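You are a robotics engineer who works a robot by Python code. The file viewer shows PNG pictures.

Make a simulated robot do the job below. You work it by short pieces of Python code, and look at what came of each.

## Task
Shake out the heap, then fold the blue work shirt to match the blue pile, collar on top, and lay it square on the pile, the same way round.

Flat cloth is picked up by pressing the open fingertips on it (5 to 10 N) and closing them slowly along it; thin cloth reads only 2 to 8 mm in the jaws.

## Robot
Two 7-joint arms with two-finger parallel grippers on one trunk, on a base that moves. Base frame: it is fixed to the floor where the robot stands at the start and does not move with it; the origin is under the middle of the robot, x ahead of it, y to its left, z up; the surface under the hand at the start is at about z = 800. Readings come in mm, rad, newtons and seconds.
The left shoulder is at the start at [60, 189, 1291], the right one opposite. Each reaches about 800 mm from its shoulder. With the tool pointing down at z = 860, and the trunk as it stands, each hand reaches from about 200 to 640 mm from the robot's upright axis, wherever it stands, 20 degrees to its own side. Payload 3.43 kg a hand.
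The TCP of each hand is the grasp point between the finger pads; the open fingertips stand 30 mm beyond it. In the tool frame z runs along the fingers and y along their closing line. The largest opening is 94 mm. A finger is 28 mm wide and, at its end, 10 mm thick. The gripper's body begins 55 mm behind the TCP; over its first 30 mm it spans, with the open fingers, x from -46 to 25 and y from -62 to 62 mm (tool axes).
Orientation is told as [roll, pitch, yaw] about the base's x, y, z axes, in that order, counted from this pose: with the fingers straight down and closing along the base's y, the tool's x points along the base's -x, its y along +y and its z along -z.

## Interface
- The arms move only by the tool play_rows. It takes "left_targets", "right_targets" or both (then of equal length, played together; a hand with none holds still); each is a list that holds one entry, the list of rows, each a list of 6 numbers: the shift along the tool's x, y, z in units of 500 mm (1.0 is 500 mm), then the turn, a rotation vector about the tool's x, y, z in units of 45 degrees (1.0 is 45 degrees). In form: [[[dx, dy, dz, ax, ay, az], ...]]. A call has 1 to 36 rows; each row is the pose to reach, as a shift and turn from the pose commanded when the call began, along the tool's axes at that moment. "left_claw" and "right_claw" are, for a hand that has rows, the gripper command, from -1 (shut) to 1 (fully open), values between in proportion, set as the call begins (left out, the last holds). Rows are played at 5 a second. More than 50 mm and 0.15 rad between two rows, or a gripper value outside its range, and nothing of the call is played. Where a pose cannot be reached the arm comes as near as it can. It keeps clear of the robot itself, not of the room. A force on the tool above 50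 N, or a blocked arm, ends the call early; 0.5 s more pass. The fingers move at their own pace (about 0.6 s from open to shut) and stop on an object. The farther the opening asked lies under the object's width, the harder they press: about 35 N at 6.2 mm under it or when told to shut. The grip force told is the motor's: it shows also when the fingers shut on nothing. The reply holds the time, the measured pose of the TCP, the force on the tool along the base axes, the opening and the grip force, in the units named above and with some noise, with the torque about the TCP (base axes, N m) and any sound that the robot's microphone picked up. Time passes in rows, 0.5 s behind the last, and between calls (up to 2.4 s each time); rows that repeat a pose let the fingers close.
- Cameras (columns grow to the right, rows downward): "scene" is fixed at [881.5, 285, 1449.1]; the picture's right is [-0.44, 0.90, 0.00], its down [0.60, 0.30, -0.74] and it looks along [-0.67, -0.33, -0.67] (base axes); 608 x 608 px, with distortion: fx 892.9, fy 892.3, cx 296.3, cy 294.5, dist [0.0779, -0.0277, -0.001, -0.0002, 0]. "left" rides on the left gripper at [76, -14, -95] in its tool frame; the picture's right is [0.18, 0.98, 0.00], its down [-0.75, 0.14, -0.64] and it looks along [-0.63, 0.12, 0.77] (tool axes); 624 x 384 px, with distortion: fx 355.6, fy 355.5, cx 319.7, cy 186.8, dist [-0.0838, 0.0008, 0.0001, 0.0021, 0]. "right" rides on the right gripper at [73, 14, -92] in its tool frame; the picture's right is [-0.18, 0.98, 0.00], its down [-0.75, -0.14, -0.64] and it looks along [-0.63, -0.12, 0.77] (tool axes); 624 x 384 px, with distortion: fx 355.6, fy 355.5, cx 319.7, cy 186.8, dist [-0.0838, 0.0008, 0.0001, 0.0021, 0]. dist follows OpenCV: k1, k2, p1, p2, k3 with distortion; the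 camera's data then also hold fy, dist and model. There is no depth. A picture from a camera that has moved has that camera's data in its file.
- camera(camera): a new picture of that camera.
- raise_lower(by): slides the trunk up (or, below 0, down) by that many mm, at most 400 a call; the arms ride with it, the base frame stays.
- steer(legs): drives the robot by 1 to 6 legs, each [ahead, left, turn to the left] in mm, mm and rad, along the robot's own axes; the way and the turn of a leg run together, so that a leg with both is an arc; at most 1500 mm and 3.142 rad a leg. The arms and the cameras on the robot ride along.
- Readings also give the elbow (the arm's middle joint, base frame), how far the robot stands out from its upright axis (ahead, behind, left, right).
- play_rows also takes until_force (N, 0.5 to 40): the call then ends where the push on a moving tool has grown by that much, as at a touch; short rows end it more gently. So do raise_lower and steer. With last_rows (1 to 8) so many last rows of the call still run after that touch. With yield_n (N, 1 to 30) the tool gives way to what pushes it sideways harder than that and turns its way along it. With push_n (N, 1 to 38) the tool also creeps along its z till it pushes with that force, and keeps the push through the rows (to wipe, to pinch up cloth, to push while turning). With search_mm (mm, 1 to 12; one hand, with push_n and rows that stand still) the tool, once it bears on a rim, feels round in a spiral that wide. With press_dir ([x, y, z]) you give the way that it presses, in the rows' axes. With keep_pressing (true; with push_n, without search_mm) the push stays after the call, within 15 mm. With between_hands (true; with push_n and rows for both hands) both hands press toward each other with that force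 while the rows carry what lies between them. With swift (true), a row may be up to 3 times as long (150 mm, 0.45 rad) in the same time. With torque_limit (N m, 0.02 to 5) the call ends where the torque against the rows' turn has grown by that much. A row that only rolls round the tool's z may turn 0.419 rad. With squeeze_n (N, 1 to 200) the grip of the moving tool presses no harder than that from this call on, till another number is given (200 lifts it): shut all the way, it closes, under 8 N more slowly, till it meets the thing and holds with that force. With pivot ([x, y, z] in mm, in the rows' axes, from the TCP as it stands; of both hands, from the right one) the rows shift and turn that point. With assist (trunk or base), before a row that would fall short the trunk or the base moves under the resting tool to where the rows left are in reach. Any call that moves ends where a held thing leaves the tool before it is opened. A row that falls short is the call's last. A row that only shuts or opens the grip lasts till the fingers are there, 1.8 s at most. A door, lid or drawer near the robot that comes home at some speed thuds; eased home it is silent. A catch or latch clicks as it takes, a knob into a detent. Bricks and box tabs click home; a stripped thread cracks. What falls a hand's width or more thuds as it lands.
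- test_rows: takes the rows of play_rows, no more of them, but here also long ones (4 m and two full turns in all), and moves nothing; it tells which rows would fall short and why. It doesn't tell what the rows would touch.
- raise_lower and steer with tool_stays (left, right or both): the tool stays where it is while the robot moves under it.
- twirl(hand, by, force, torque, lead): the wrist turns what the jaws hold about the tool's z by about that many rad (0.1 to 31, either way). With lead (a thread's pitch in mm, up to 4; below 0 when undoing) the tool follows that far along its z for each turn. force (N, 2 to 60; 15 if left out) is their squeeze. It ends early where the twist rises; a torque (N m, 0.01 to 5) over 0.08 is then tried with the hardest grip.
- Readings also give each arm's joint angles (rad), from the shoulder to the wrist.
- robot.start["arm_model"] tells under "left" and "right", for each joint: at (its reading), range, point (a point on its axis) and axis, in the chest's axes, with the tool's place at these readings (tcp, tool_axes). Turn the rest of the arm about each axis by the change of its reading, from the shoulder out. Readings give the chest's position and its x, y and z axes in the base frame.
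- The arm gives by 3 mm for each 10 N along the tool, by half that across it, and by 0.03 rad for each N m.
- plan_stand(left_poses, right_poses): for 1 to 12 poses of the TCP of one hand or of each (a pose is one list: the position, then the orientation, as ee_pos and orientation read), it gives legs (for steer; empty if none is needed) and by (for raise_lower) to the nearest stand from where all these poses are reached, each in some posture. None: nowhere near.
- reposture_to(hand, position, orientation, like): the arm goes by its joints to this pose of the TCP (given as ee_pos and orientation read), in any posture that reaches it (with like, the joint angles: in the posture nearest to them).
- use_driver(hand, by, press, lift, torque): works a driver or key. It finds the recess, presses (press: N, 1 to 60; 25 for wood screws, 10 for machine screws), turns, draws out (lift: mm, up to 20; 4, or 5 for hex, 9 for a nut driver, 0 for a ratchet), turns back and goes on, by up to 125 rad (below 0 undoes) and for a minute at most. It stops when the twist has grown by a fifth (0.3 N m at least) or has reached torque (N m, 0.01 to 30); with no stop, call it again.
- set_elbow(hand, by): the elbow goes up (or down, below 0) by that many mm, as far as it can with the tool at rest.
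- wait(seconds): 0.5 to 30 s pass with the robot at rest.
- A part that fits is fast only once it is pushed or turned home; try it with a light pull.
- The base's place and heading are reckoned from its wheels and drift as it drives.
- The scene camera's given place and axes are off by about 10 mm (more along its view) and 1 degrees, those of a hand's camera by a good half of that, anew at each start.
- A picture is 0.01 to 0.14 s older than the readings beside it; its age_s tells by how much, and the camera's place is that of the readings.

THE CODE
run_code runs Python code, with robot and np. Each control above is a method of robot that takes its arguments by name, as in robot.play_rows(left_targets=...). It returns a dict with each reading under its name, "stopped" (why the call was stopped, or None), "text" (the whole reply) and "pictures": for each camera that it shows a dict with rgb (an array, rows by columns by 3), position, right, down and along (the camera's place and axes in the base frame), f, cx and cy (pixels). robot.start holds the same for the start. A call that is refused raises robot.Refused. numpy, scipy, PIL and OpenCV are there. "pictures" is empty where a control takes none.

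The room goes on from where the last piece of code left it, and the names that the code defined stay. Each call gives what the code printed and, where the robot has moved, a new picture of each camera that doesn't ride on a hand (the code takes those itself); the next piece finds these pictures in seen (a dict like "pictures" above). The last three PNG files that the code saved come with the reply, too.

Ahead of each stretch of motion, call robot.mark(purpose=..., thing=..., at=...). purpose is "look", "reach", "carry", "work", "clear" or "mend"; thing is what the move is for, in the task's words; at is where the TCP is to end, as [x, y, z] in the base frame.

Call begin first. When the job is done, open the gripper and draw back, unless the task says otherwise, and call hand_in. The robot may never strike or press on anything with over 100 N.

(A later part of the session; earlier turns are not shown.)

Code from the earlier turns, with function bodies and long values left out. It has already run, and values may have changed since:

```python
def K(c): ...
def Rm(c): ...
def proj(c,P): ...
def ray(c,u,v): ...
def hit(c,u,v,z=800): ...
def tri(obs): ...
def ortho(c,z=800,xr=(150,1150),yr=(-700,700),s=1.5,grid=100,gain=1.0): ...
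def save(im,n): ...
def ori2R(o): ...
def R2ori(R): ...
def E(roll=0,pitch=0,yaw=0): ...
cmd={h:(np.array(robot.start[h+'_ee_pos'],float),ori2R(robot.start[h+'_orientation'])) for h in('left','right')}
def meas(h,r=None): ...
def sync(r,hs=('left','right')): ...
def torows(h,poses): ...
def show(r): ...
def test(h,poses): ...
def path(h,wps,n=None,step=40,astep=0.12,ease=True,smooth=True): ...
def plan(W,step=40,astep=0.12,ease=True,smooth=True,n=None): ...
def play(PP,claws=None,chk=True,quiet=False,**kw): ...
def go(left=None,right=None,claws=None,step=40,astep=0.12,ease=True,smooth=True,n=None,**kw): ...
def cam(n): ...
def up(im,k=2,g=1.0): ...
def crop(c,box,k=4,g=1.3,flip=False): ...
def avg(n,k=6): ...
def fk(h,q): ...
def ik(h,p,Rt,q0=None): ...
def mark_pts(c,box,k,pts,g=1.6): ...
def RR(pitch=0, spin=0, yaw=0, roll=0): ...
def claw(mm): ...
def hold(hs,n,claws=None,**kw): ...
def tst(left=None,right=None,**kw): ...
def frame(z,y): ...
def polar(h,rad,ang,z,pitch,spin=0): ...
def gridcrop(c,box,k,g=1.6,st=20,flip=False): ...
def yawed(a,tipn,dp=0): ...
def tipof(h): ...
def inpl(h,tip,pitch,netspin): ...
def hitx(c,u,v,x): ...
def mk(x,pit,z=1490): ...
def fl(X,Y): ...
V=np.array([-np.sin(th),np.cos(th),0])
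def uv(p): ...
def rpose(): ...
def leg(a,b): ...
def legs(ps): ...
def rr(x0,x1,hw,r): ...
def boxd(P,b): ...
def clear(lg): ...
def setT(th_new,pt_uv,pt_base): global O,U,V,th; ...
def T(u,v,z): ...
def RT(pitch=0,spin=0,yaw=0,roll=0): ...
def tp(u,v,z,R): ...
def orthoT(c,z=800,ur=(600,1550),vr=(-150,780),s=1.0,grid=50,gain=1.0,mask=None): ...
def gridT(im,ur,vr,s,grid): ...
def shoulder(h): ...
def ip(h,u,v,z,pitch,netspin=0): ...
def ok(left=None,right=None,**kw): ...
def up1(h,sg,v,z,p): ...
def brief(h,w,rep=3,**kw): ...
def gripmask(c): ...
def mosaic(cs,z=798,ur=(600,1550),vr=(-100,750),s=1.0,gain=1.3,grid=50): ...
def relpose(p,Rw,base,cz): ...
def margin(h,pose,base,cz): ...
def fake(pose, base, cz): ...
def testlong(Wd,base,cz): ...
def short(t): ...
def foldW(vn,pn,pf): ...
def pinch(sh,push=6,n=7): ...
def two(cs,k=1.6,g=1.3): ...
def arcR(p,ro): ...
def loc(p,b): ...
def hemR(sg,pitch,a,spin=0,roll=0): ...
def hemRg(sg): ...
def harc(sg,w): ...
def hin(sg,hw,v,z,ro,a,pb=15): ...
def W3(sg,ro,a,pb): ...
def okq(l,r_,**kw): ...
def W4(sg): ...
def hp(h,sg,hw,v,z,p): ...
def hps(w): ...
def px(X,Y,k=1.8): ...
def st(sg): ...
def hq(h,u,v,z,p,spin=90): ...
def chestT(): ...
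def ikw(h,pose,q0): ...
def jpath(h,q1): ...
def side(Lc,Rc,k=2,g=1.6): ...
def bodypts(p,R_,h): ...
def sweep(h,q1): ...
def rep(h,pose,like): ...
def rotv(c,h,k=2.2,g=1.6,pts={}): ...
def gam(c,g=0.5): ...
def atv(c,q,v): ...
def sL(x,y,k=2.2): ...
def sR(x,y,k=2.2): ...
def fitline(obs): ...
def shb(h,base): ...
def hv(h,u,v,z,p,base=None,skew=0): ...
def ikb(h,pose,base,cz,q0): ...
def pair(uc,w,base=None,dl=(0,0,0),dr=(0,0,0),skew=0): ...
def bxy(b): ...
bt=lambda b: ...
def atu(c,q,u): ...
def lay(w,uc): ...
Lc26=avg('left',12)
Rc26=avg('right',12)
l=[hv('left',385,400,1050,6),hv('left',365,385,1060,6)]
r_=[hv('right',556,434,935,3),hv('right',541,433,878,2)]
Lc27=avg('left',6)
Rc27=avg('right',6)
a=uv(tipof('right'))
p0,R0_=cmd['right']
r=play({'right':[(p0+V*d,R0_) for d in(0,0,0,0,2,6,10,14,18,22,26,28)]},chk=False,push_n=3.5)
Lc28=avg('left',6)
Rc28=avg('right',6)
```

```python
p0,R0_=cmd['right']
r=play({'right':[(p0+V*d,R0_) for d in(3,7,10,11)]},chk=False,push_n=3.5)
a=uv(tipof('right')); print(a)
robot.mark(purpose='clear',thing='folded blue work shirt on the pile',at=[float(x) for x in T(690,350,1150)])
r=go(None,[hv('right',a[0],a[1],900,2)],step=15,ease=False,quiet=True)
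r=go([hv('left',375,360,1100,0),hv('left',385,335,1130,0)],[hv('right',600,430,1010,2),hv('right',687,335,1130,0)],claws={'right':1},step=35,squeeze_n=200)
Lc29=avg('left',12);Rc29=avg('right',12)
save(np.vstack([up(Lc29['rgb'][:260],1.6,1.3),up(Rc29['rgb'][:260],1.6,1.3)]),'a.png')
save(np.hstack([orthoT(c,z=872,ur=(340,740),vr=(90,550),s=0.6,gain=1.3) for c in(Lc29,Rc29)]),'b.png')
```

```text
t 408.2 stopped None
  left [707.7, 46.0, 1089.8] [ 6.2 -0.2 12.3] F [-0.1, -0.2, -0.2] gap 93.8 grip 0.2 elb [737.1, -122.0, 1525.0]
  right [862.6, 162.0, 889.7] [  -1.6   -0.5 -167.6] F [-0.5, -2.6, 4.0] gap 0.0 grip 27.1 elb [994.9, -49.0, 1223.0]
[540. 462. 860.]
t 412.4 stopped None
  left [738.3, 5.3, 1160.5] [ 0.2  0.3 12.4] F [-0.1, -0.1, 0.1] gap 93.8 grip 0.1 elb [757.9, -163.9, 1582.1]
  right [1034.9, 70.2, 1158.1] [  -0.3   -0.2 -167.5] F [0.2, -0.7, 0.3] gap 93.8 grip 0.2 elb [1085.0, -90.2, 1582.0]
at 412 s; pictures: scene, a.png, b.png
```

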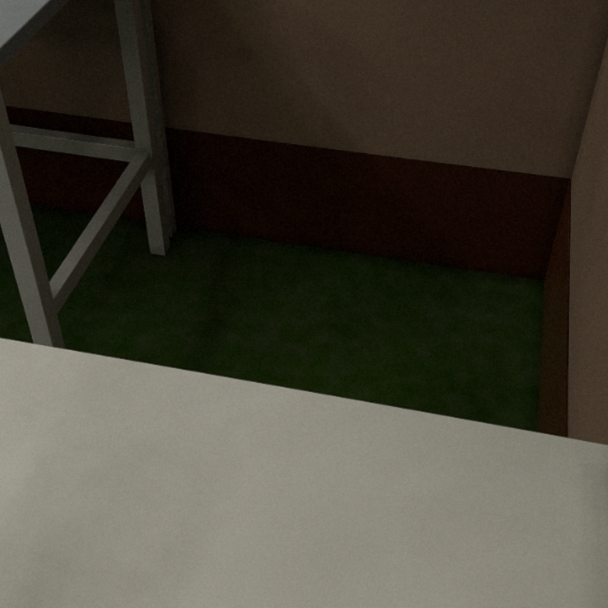

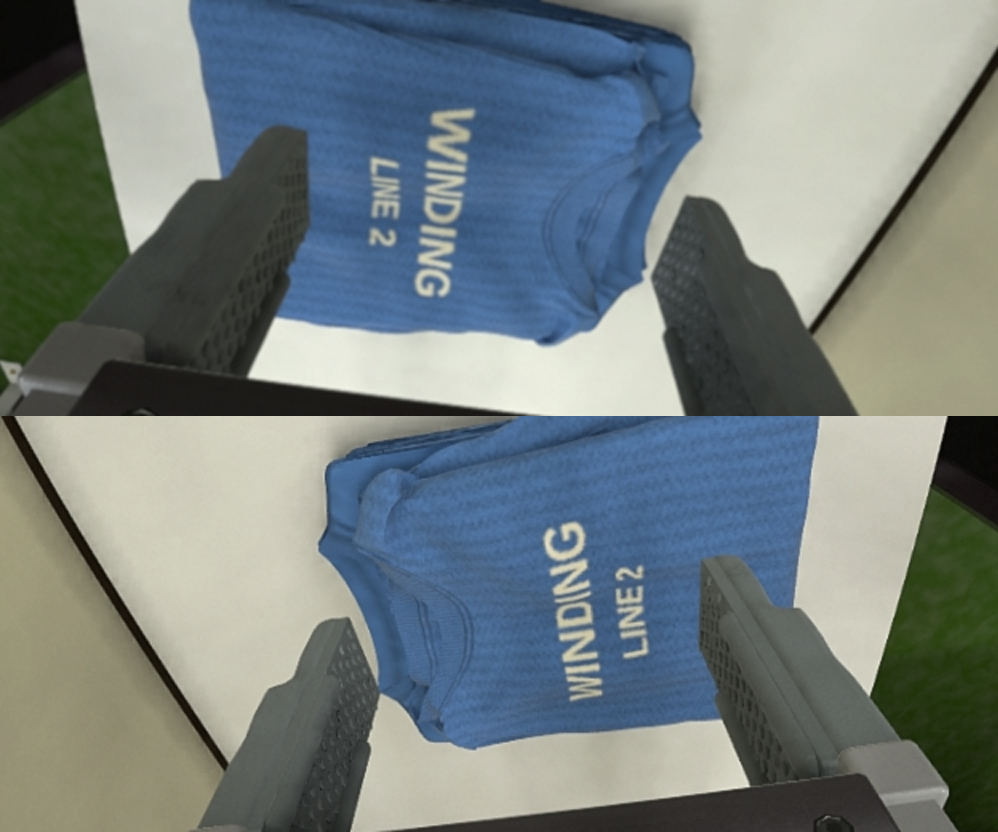

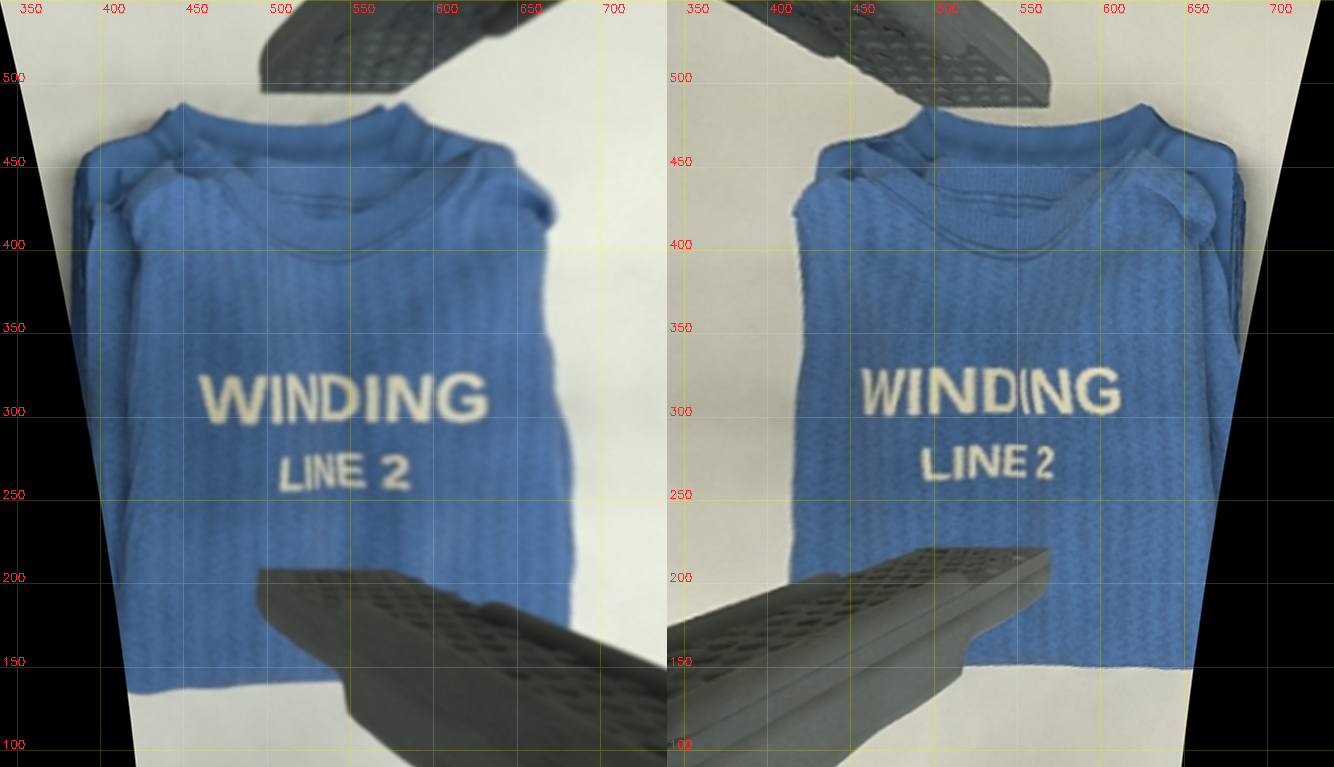

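```python
Lc29=avg('left',20);Rc29=avg('right',20)
def enh(im):
    f=im.astype(float); g=f.mean(2); lo,hi=np.percentile(g[(f[...,2]>f[...,0]+25)],[0.5,99.8]); return np.clip((f-lo*0.8)/(hi*1.35-lo*0.8)*255,0,255).astype(np.uint8)
save(np.vstack([enh(orthoT(c,z=872,ur=(380,700),vr=(370,500),s=0.28,grid=None)) for c in(Lc29,Rc29)]),'a.png')
save(np.hstack([enh(up(Lc26['rgb'][0:130,240:380],4.5,1)),enh(up(Rc26['rgb'][0:130,260:400],4.5,1))]),'b.png')
```

```text
at 412 s; pictures: a.png, b.png
```

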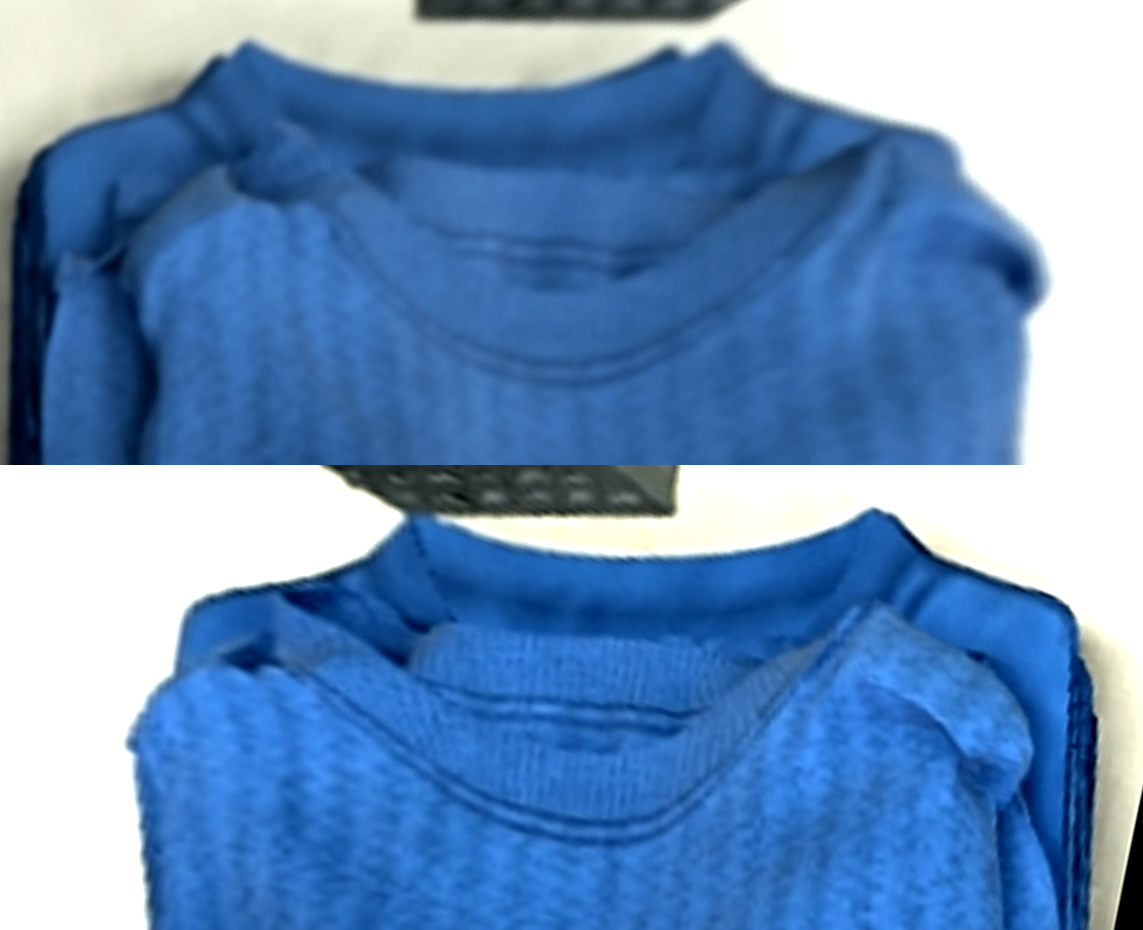

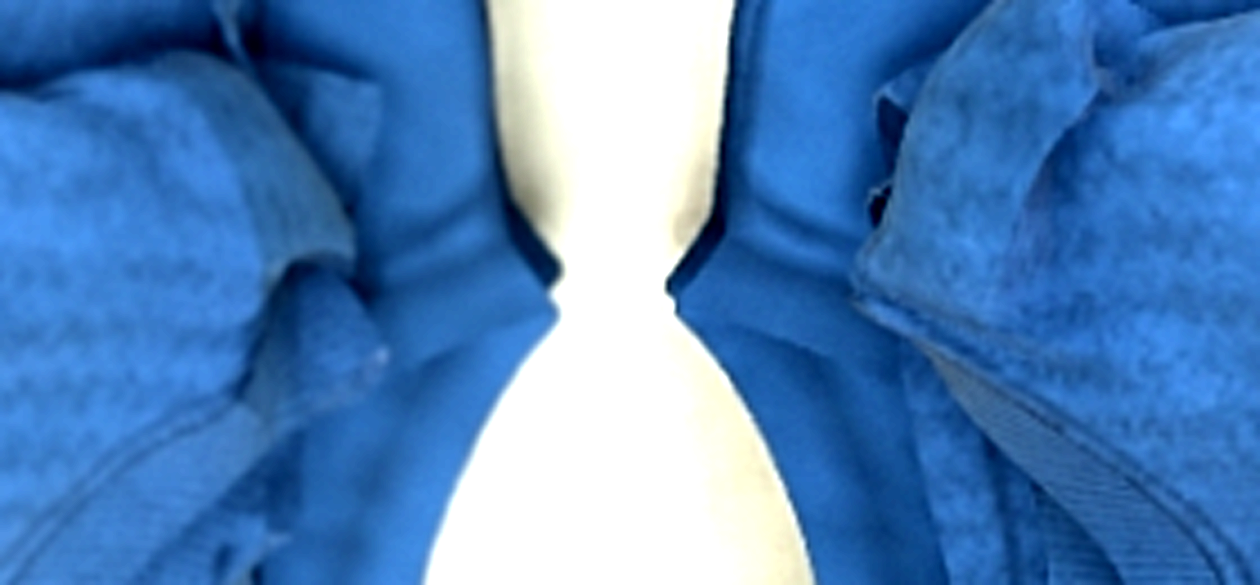

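```python
robot.mark(purpose='mend',thing='back of the collar of the blue work shirt, stroked out to the end of the pile',at=[float(x) for x in T(544,476,890)])
app=[hv('right',590,420,1000,8),hv('right',546,444,905,11),hv('right',544,445,865,12)]
print(ok(None,app+[hv('right',544,484,858,12)]))
r=go(None,app,claws={'right':-1},step=32,squeeze_n=200)
r=hold(('right',),5,push_n=3.5)
print(uv(tipof('right')),r['right_joint angles'])
Lc30=avg('left',4);Rc30=avg('right',4)
save(np.vstack([up(Lc30['rgb'][:260],1.6,1.4),up(Rc30['rgb'][:260],1.6,1.5)]),'a.png')
```

```text
True
t 415.2 stopped None
  left [737.9, 5.0, 1160.5] [ 0.2  0.3 12.4] F [-0.1, -0.3, -0.3] gap 93.8 grip 0.0 elb [758.0, -164.0, 1582.9]
  right [872.6, 142.1, 893.4] [ -11.3   -4.  -166.4] F [0.1, -0.5, 0.3] gap 0.0 grip 28.0 elb [983.8, -33.9, 1314.0]
t 416.5 stopped None
  left [738.0, 4.8, 1160.5] [ 0.2  0.3 12.4] F [-0.1, -0.2, -0.1] gap 93.8 grip 0.1 elb [758.0, -164.0, 1582.9]
  right [872.5, 142.1, 891.1] [ -11.4   -4.  -166.4] F [1.2, -0.4, 2.6] gap 0.0 grip 27.2 elb [984.1, -35.2, 1311.0]
[544. 446. 862.] [-0.347, 1.494, 0.258, 0.873, 0.0, 0.305, -1.236]
at 416 s; pictures: scene, a.png
```

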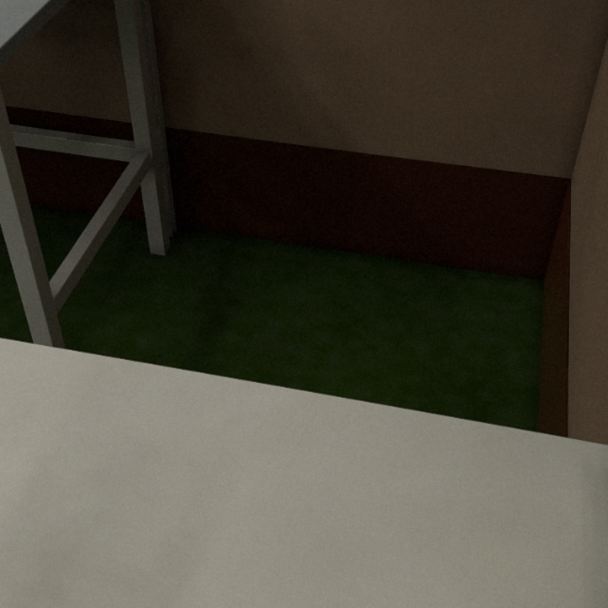

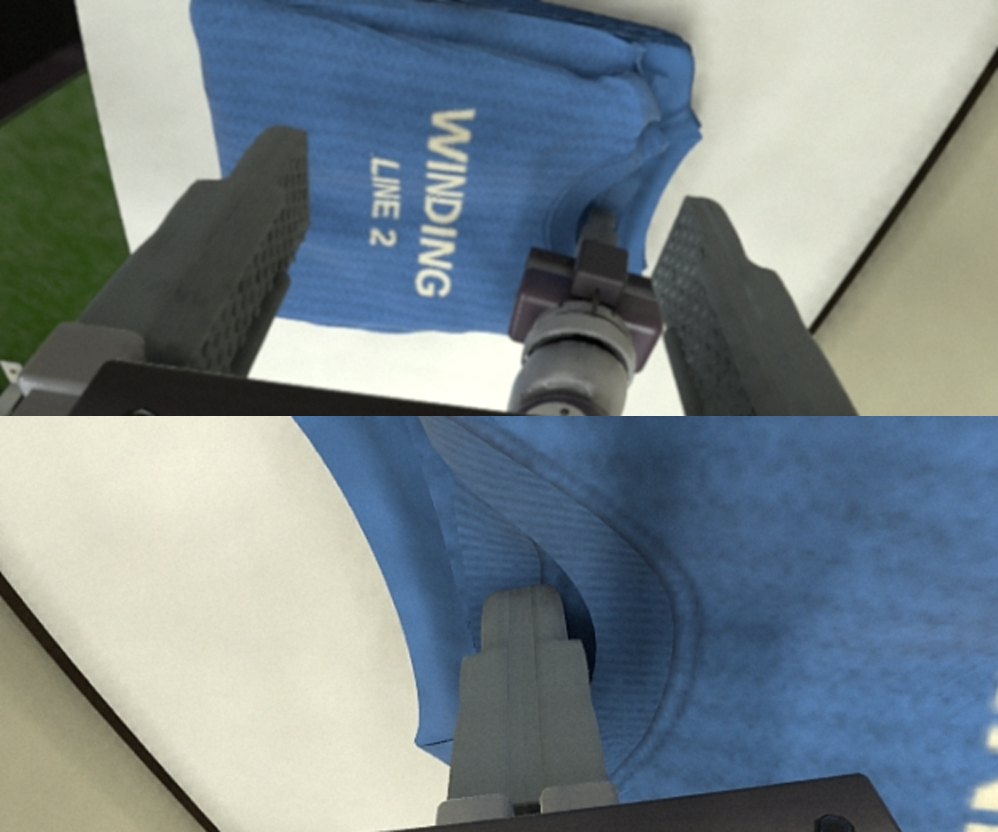

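```python
p0,R0_=cmd['right']
r=play({'right':[(p0+V*d,R0_) for d in(2,6,10,14,18,22,26,30,34,36,36)]},chk=True,push_n=3.5)
print(uv(tipof('right')),r['right_joint angles'],r['text'][-200:])
Lc31=avg('left',6);Rc31=avg('right',6)
save(np.vstack([up(Lc31['rgb'][:260],1.6,1.4),up(Rc31['rgb'][:260],1.6,1.5)]),'a.png')
save(np.hstack([orthoT(c,z=872,ur=(340,740),vr=(90,550),s=0.7,gain=1.3) for c in(Lc30,Lc31)]),'b.png')
```

```text
t 419.1 stopped None
  left [737.9, 4.9, 1160.5] [ 0.2  0.3 12.4] F [0.0, -0.4, -0.3] gap 93.8 grip 0.1 elb [758.0, -164.0, 1582.9]
  right [864.6, 178.4, 888.9] [ -11.4   -4.  -166.4] F [0.2, -0.4, 0.4] gap 0.0 grip 27.1 elb [992.0, -33.0, 1273.9]
[544. 483. 860.] [-0.323, 1.688, 0.103, 0.644, 0.012, 0.494, -1.271] 9, 1.788]
stands out: [620.0, 250.0, 260.0, 270.0]
chest position: [976.8, -391.2, 1360.9]
chest axes: [[-0.2163, 0.9763, -0.0023], [-0.9763, -0.2163, -0.0004], [-0.0009, 0.0022, 1.0]]
stops so far: 1
at 419 s; pictures: scene, a.png, b.png
```

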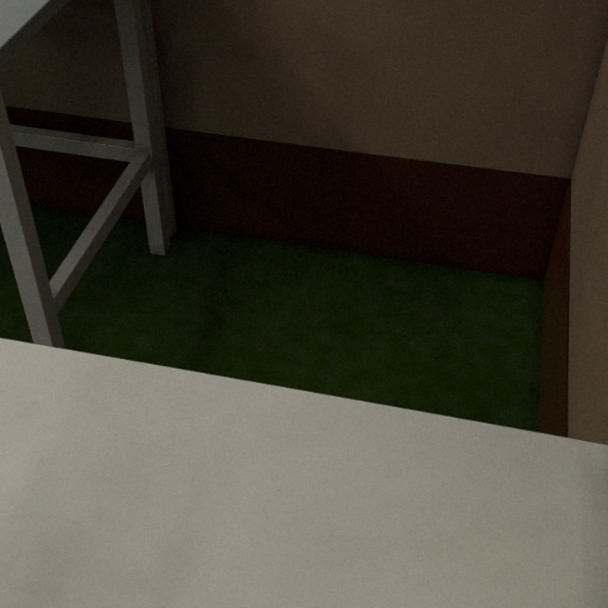

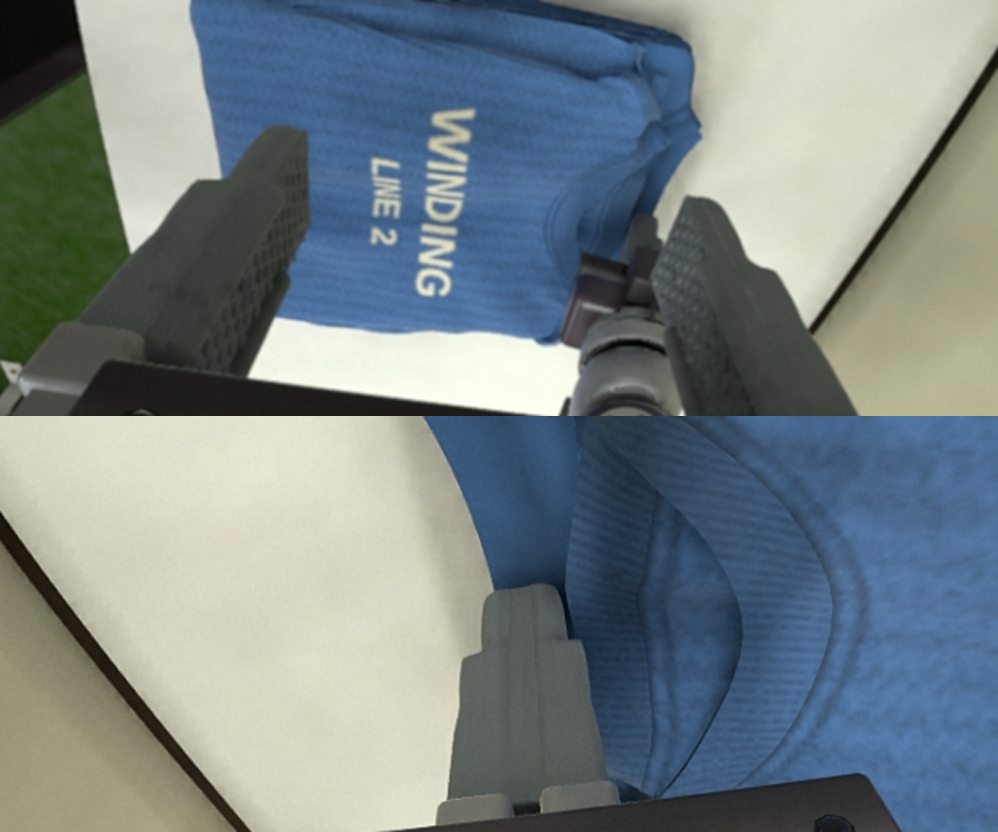

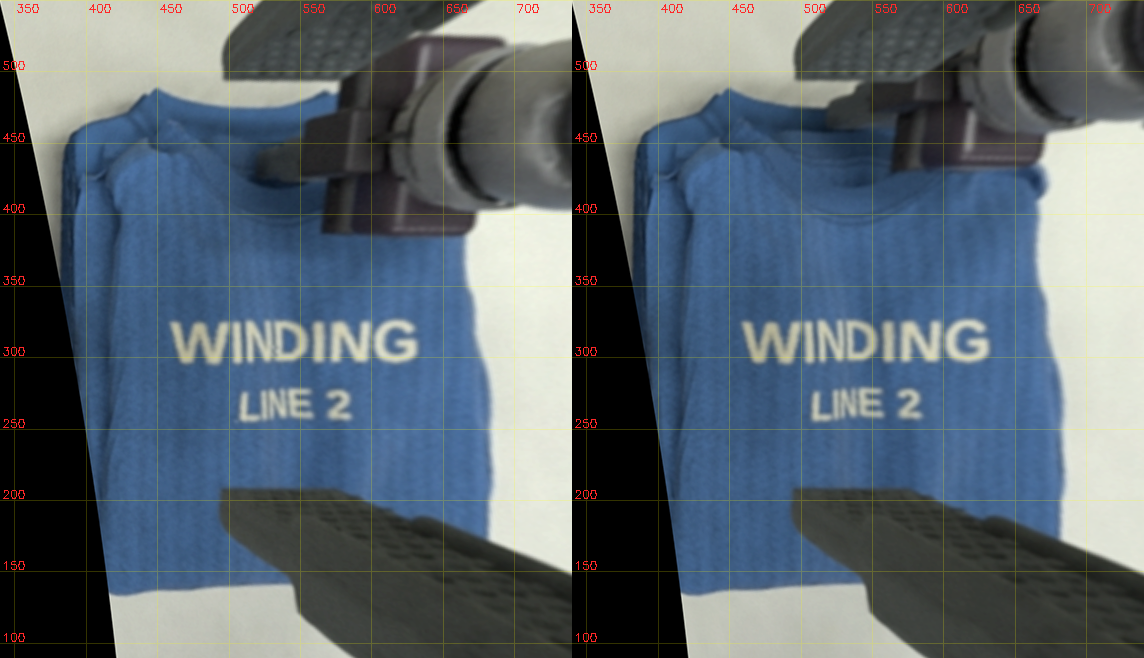

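```python
robot.mark(purpose='clear',thing='folded blue work shirt on the pile',at=[float(x) for x in T(687,335,1160)])
a=uv(tipof('right'))
r=go(None,[hv('right',a[0],a[1]+2,905,12)],step=18,ease=False,quiet=True)
r=go(None,[hv('right',600,435,1015,6),hv('right',687,335,1130,0)],claws={'right':1},step=35)
Lc32=avg('left',12);Rc32=avg('right',12)
save(np.vstack([up(Lc32['rgb'][:260],1.6,1.3),up(Rc32['rgb'][:260],1.6,1.3)]),'a.png')
save(np.hstack([orthoT(c,z=872,ur=(340,740),vr=(90,550),s=0.6,gain=1.3) for c in(Lc32,Rc32)]),'b.png')
```

```text
t 422.8 stopped None
  left [738.4, 5.2, 1160.4] [ 0.1  0.3 12.4] F [-0.2, -0.5, -0.4] gap 93.8 grip 0.0 elb [758.1, -164.0, 1582.0]
  right [1034.7, 68.1, 1159.3] [  -0.3   -0.3 -167.7] F [0.3, -0.7, 0.2] gap 93.8 grip 0.2 elb [1086.1, -92.9, 1582.0]
at 423 s; pictures: scene, a.png, b.png
```

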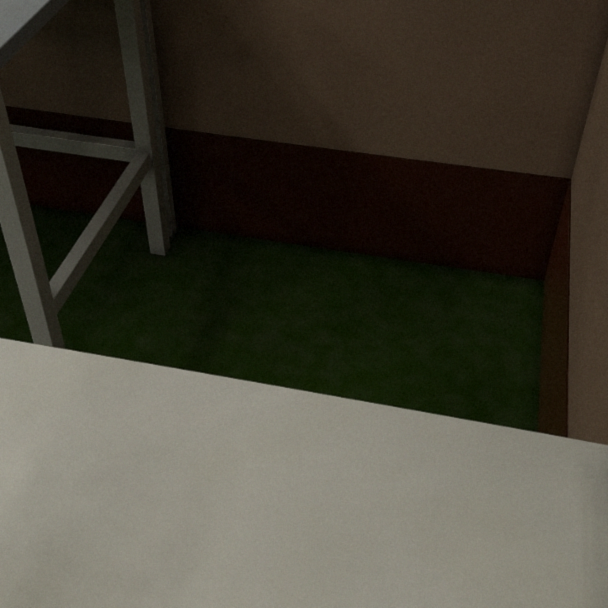

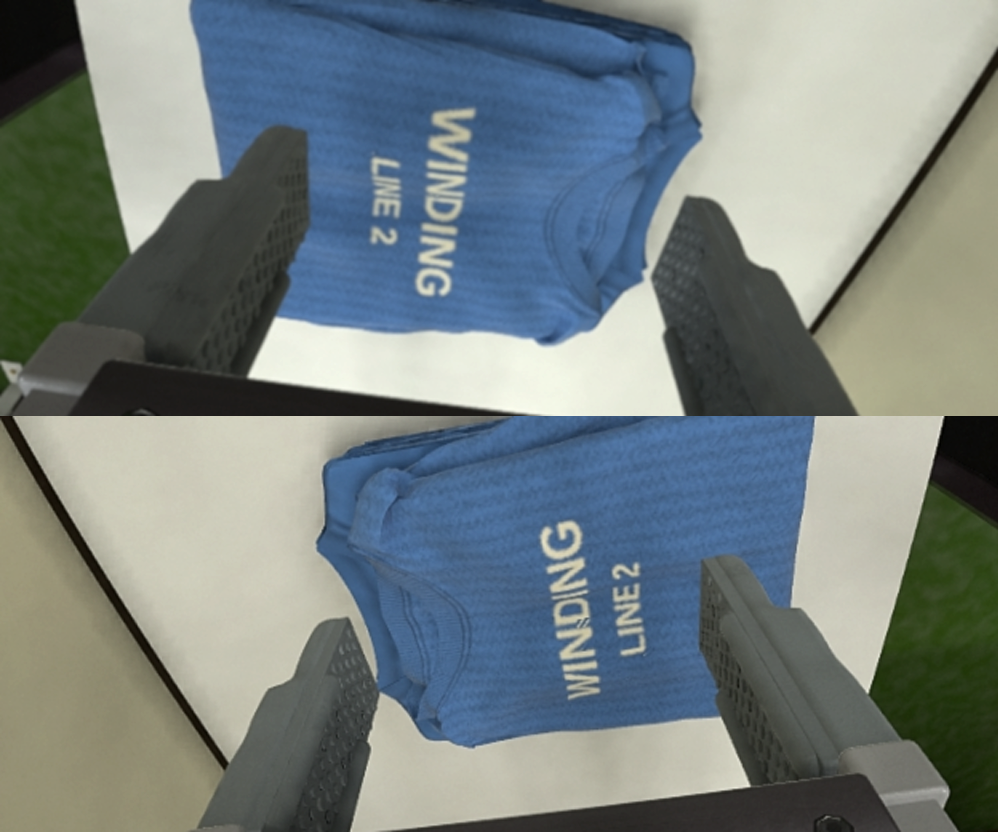

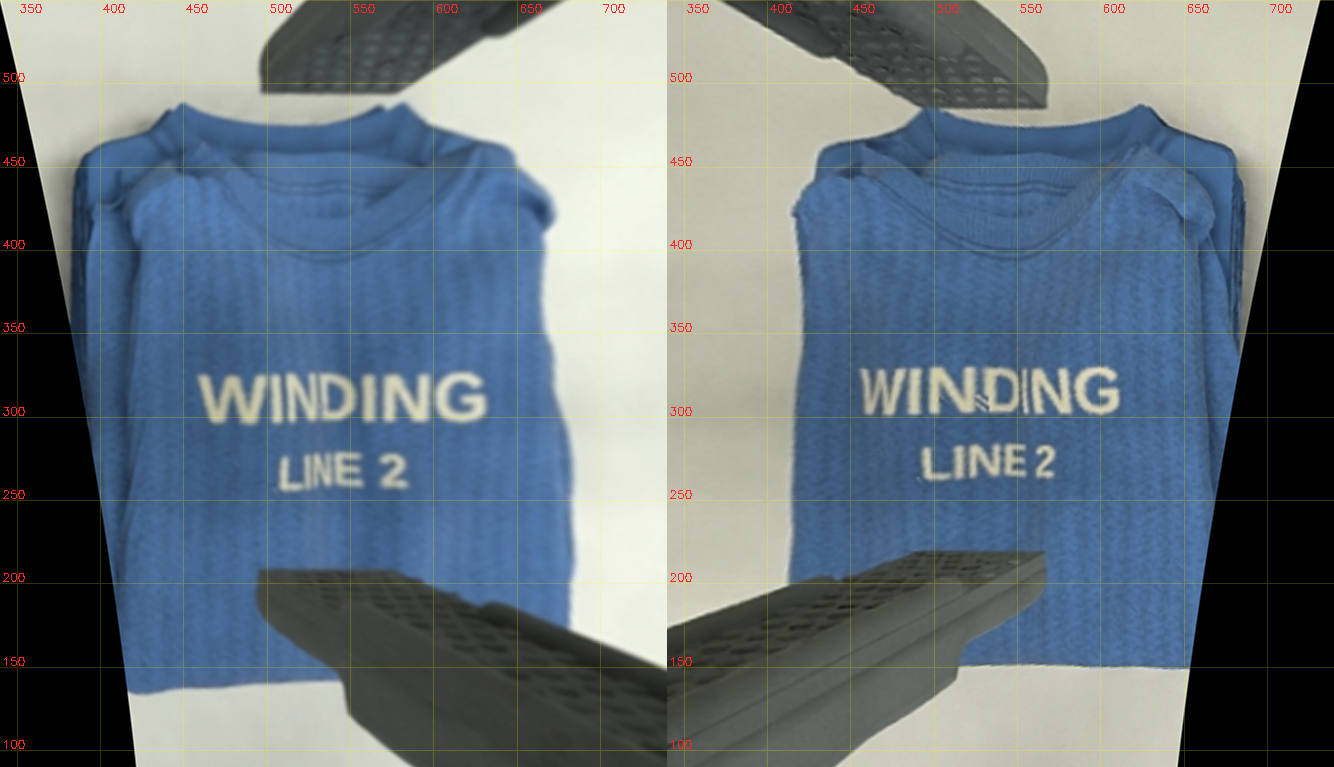

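Request:
hand_in()

```text
Handed in.
```

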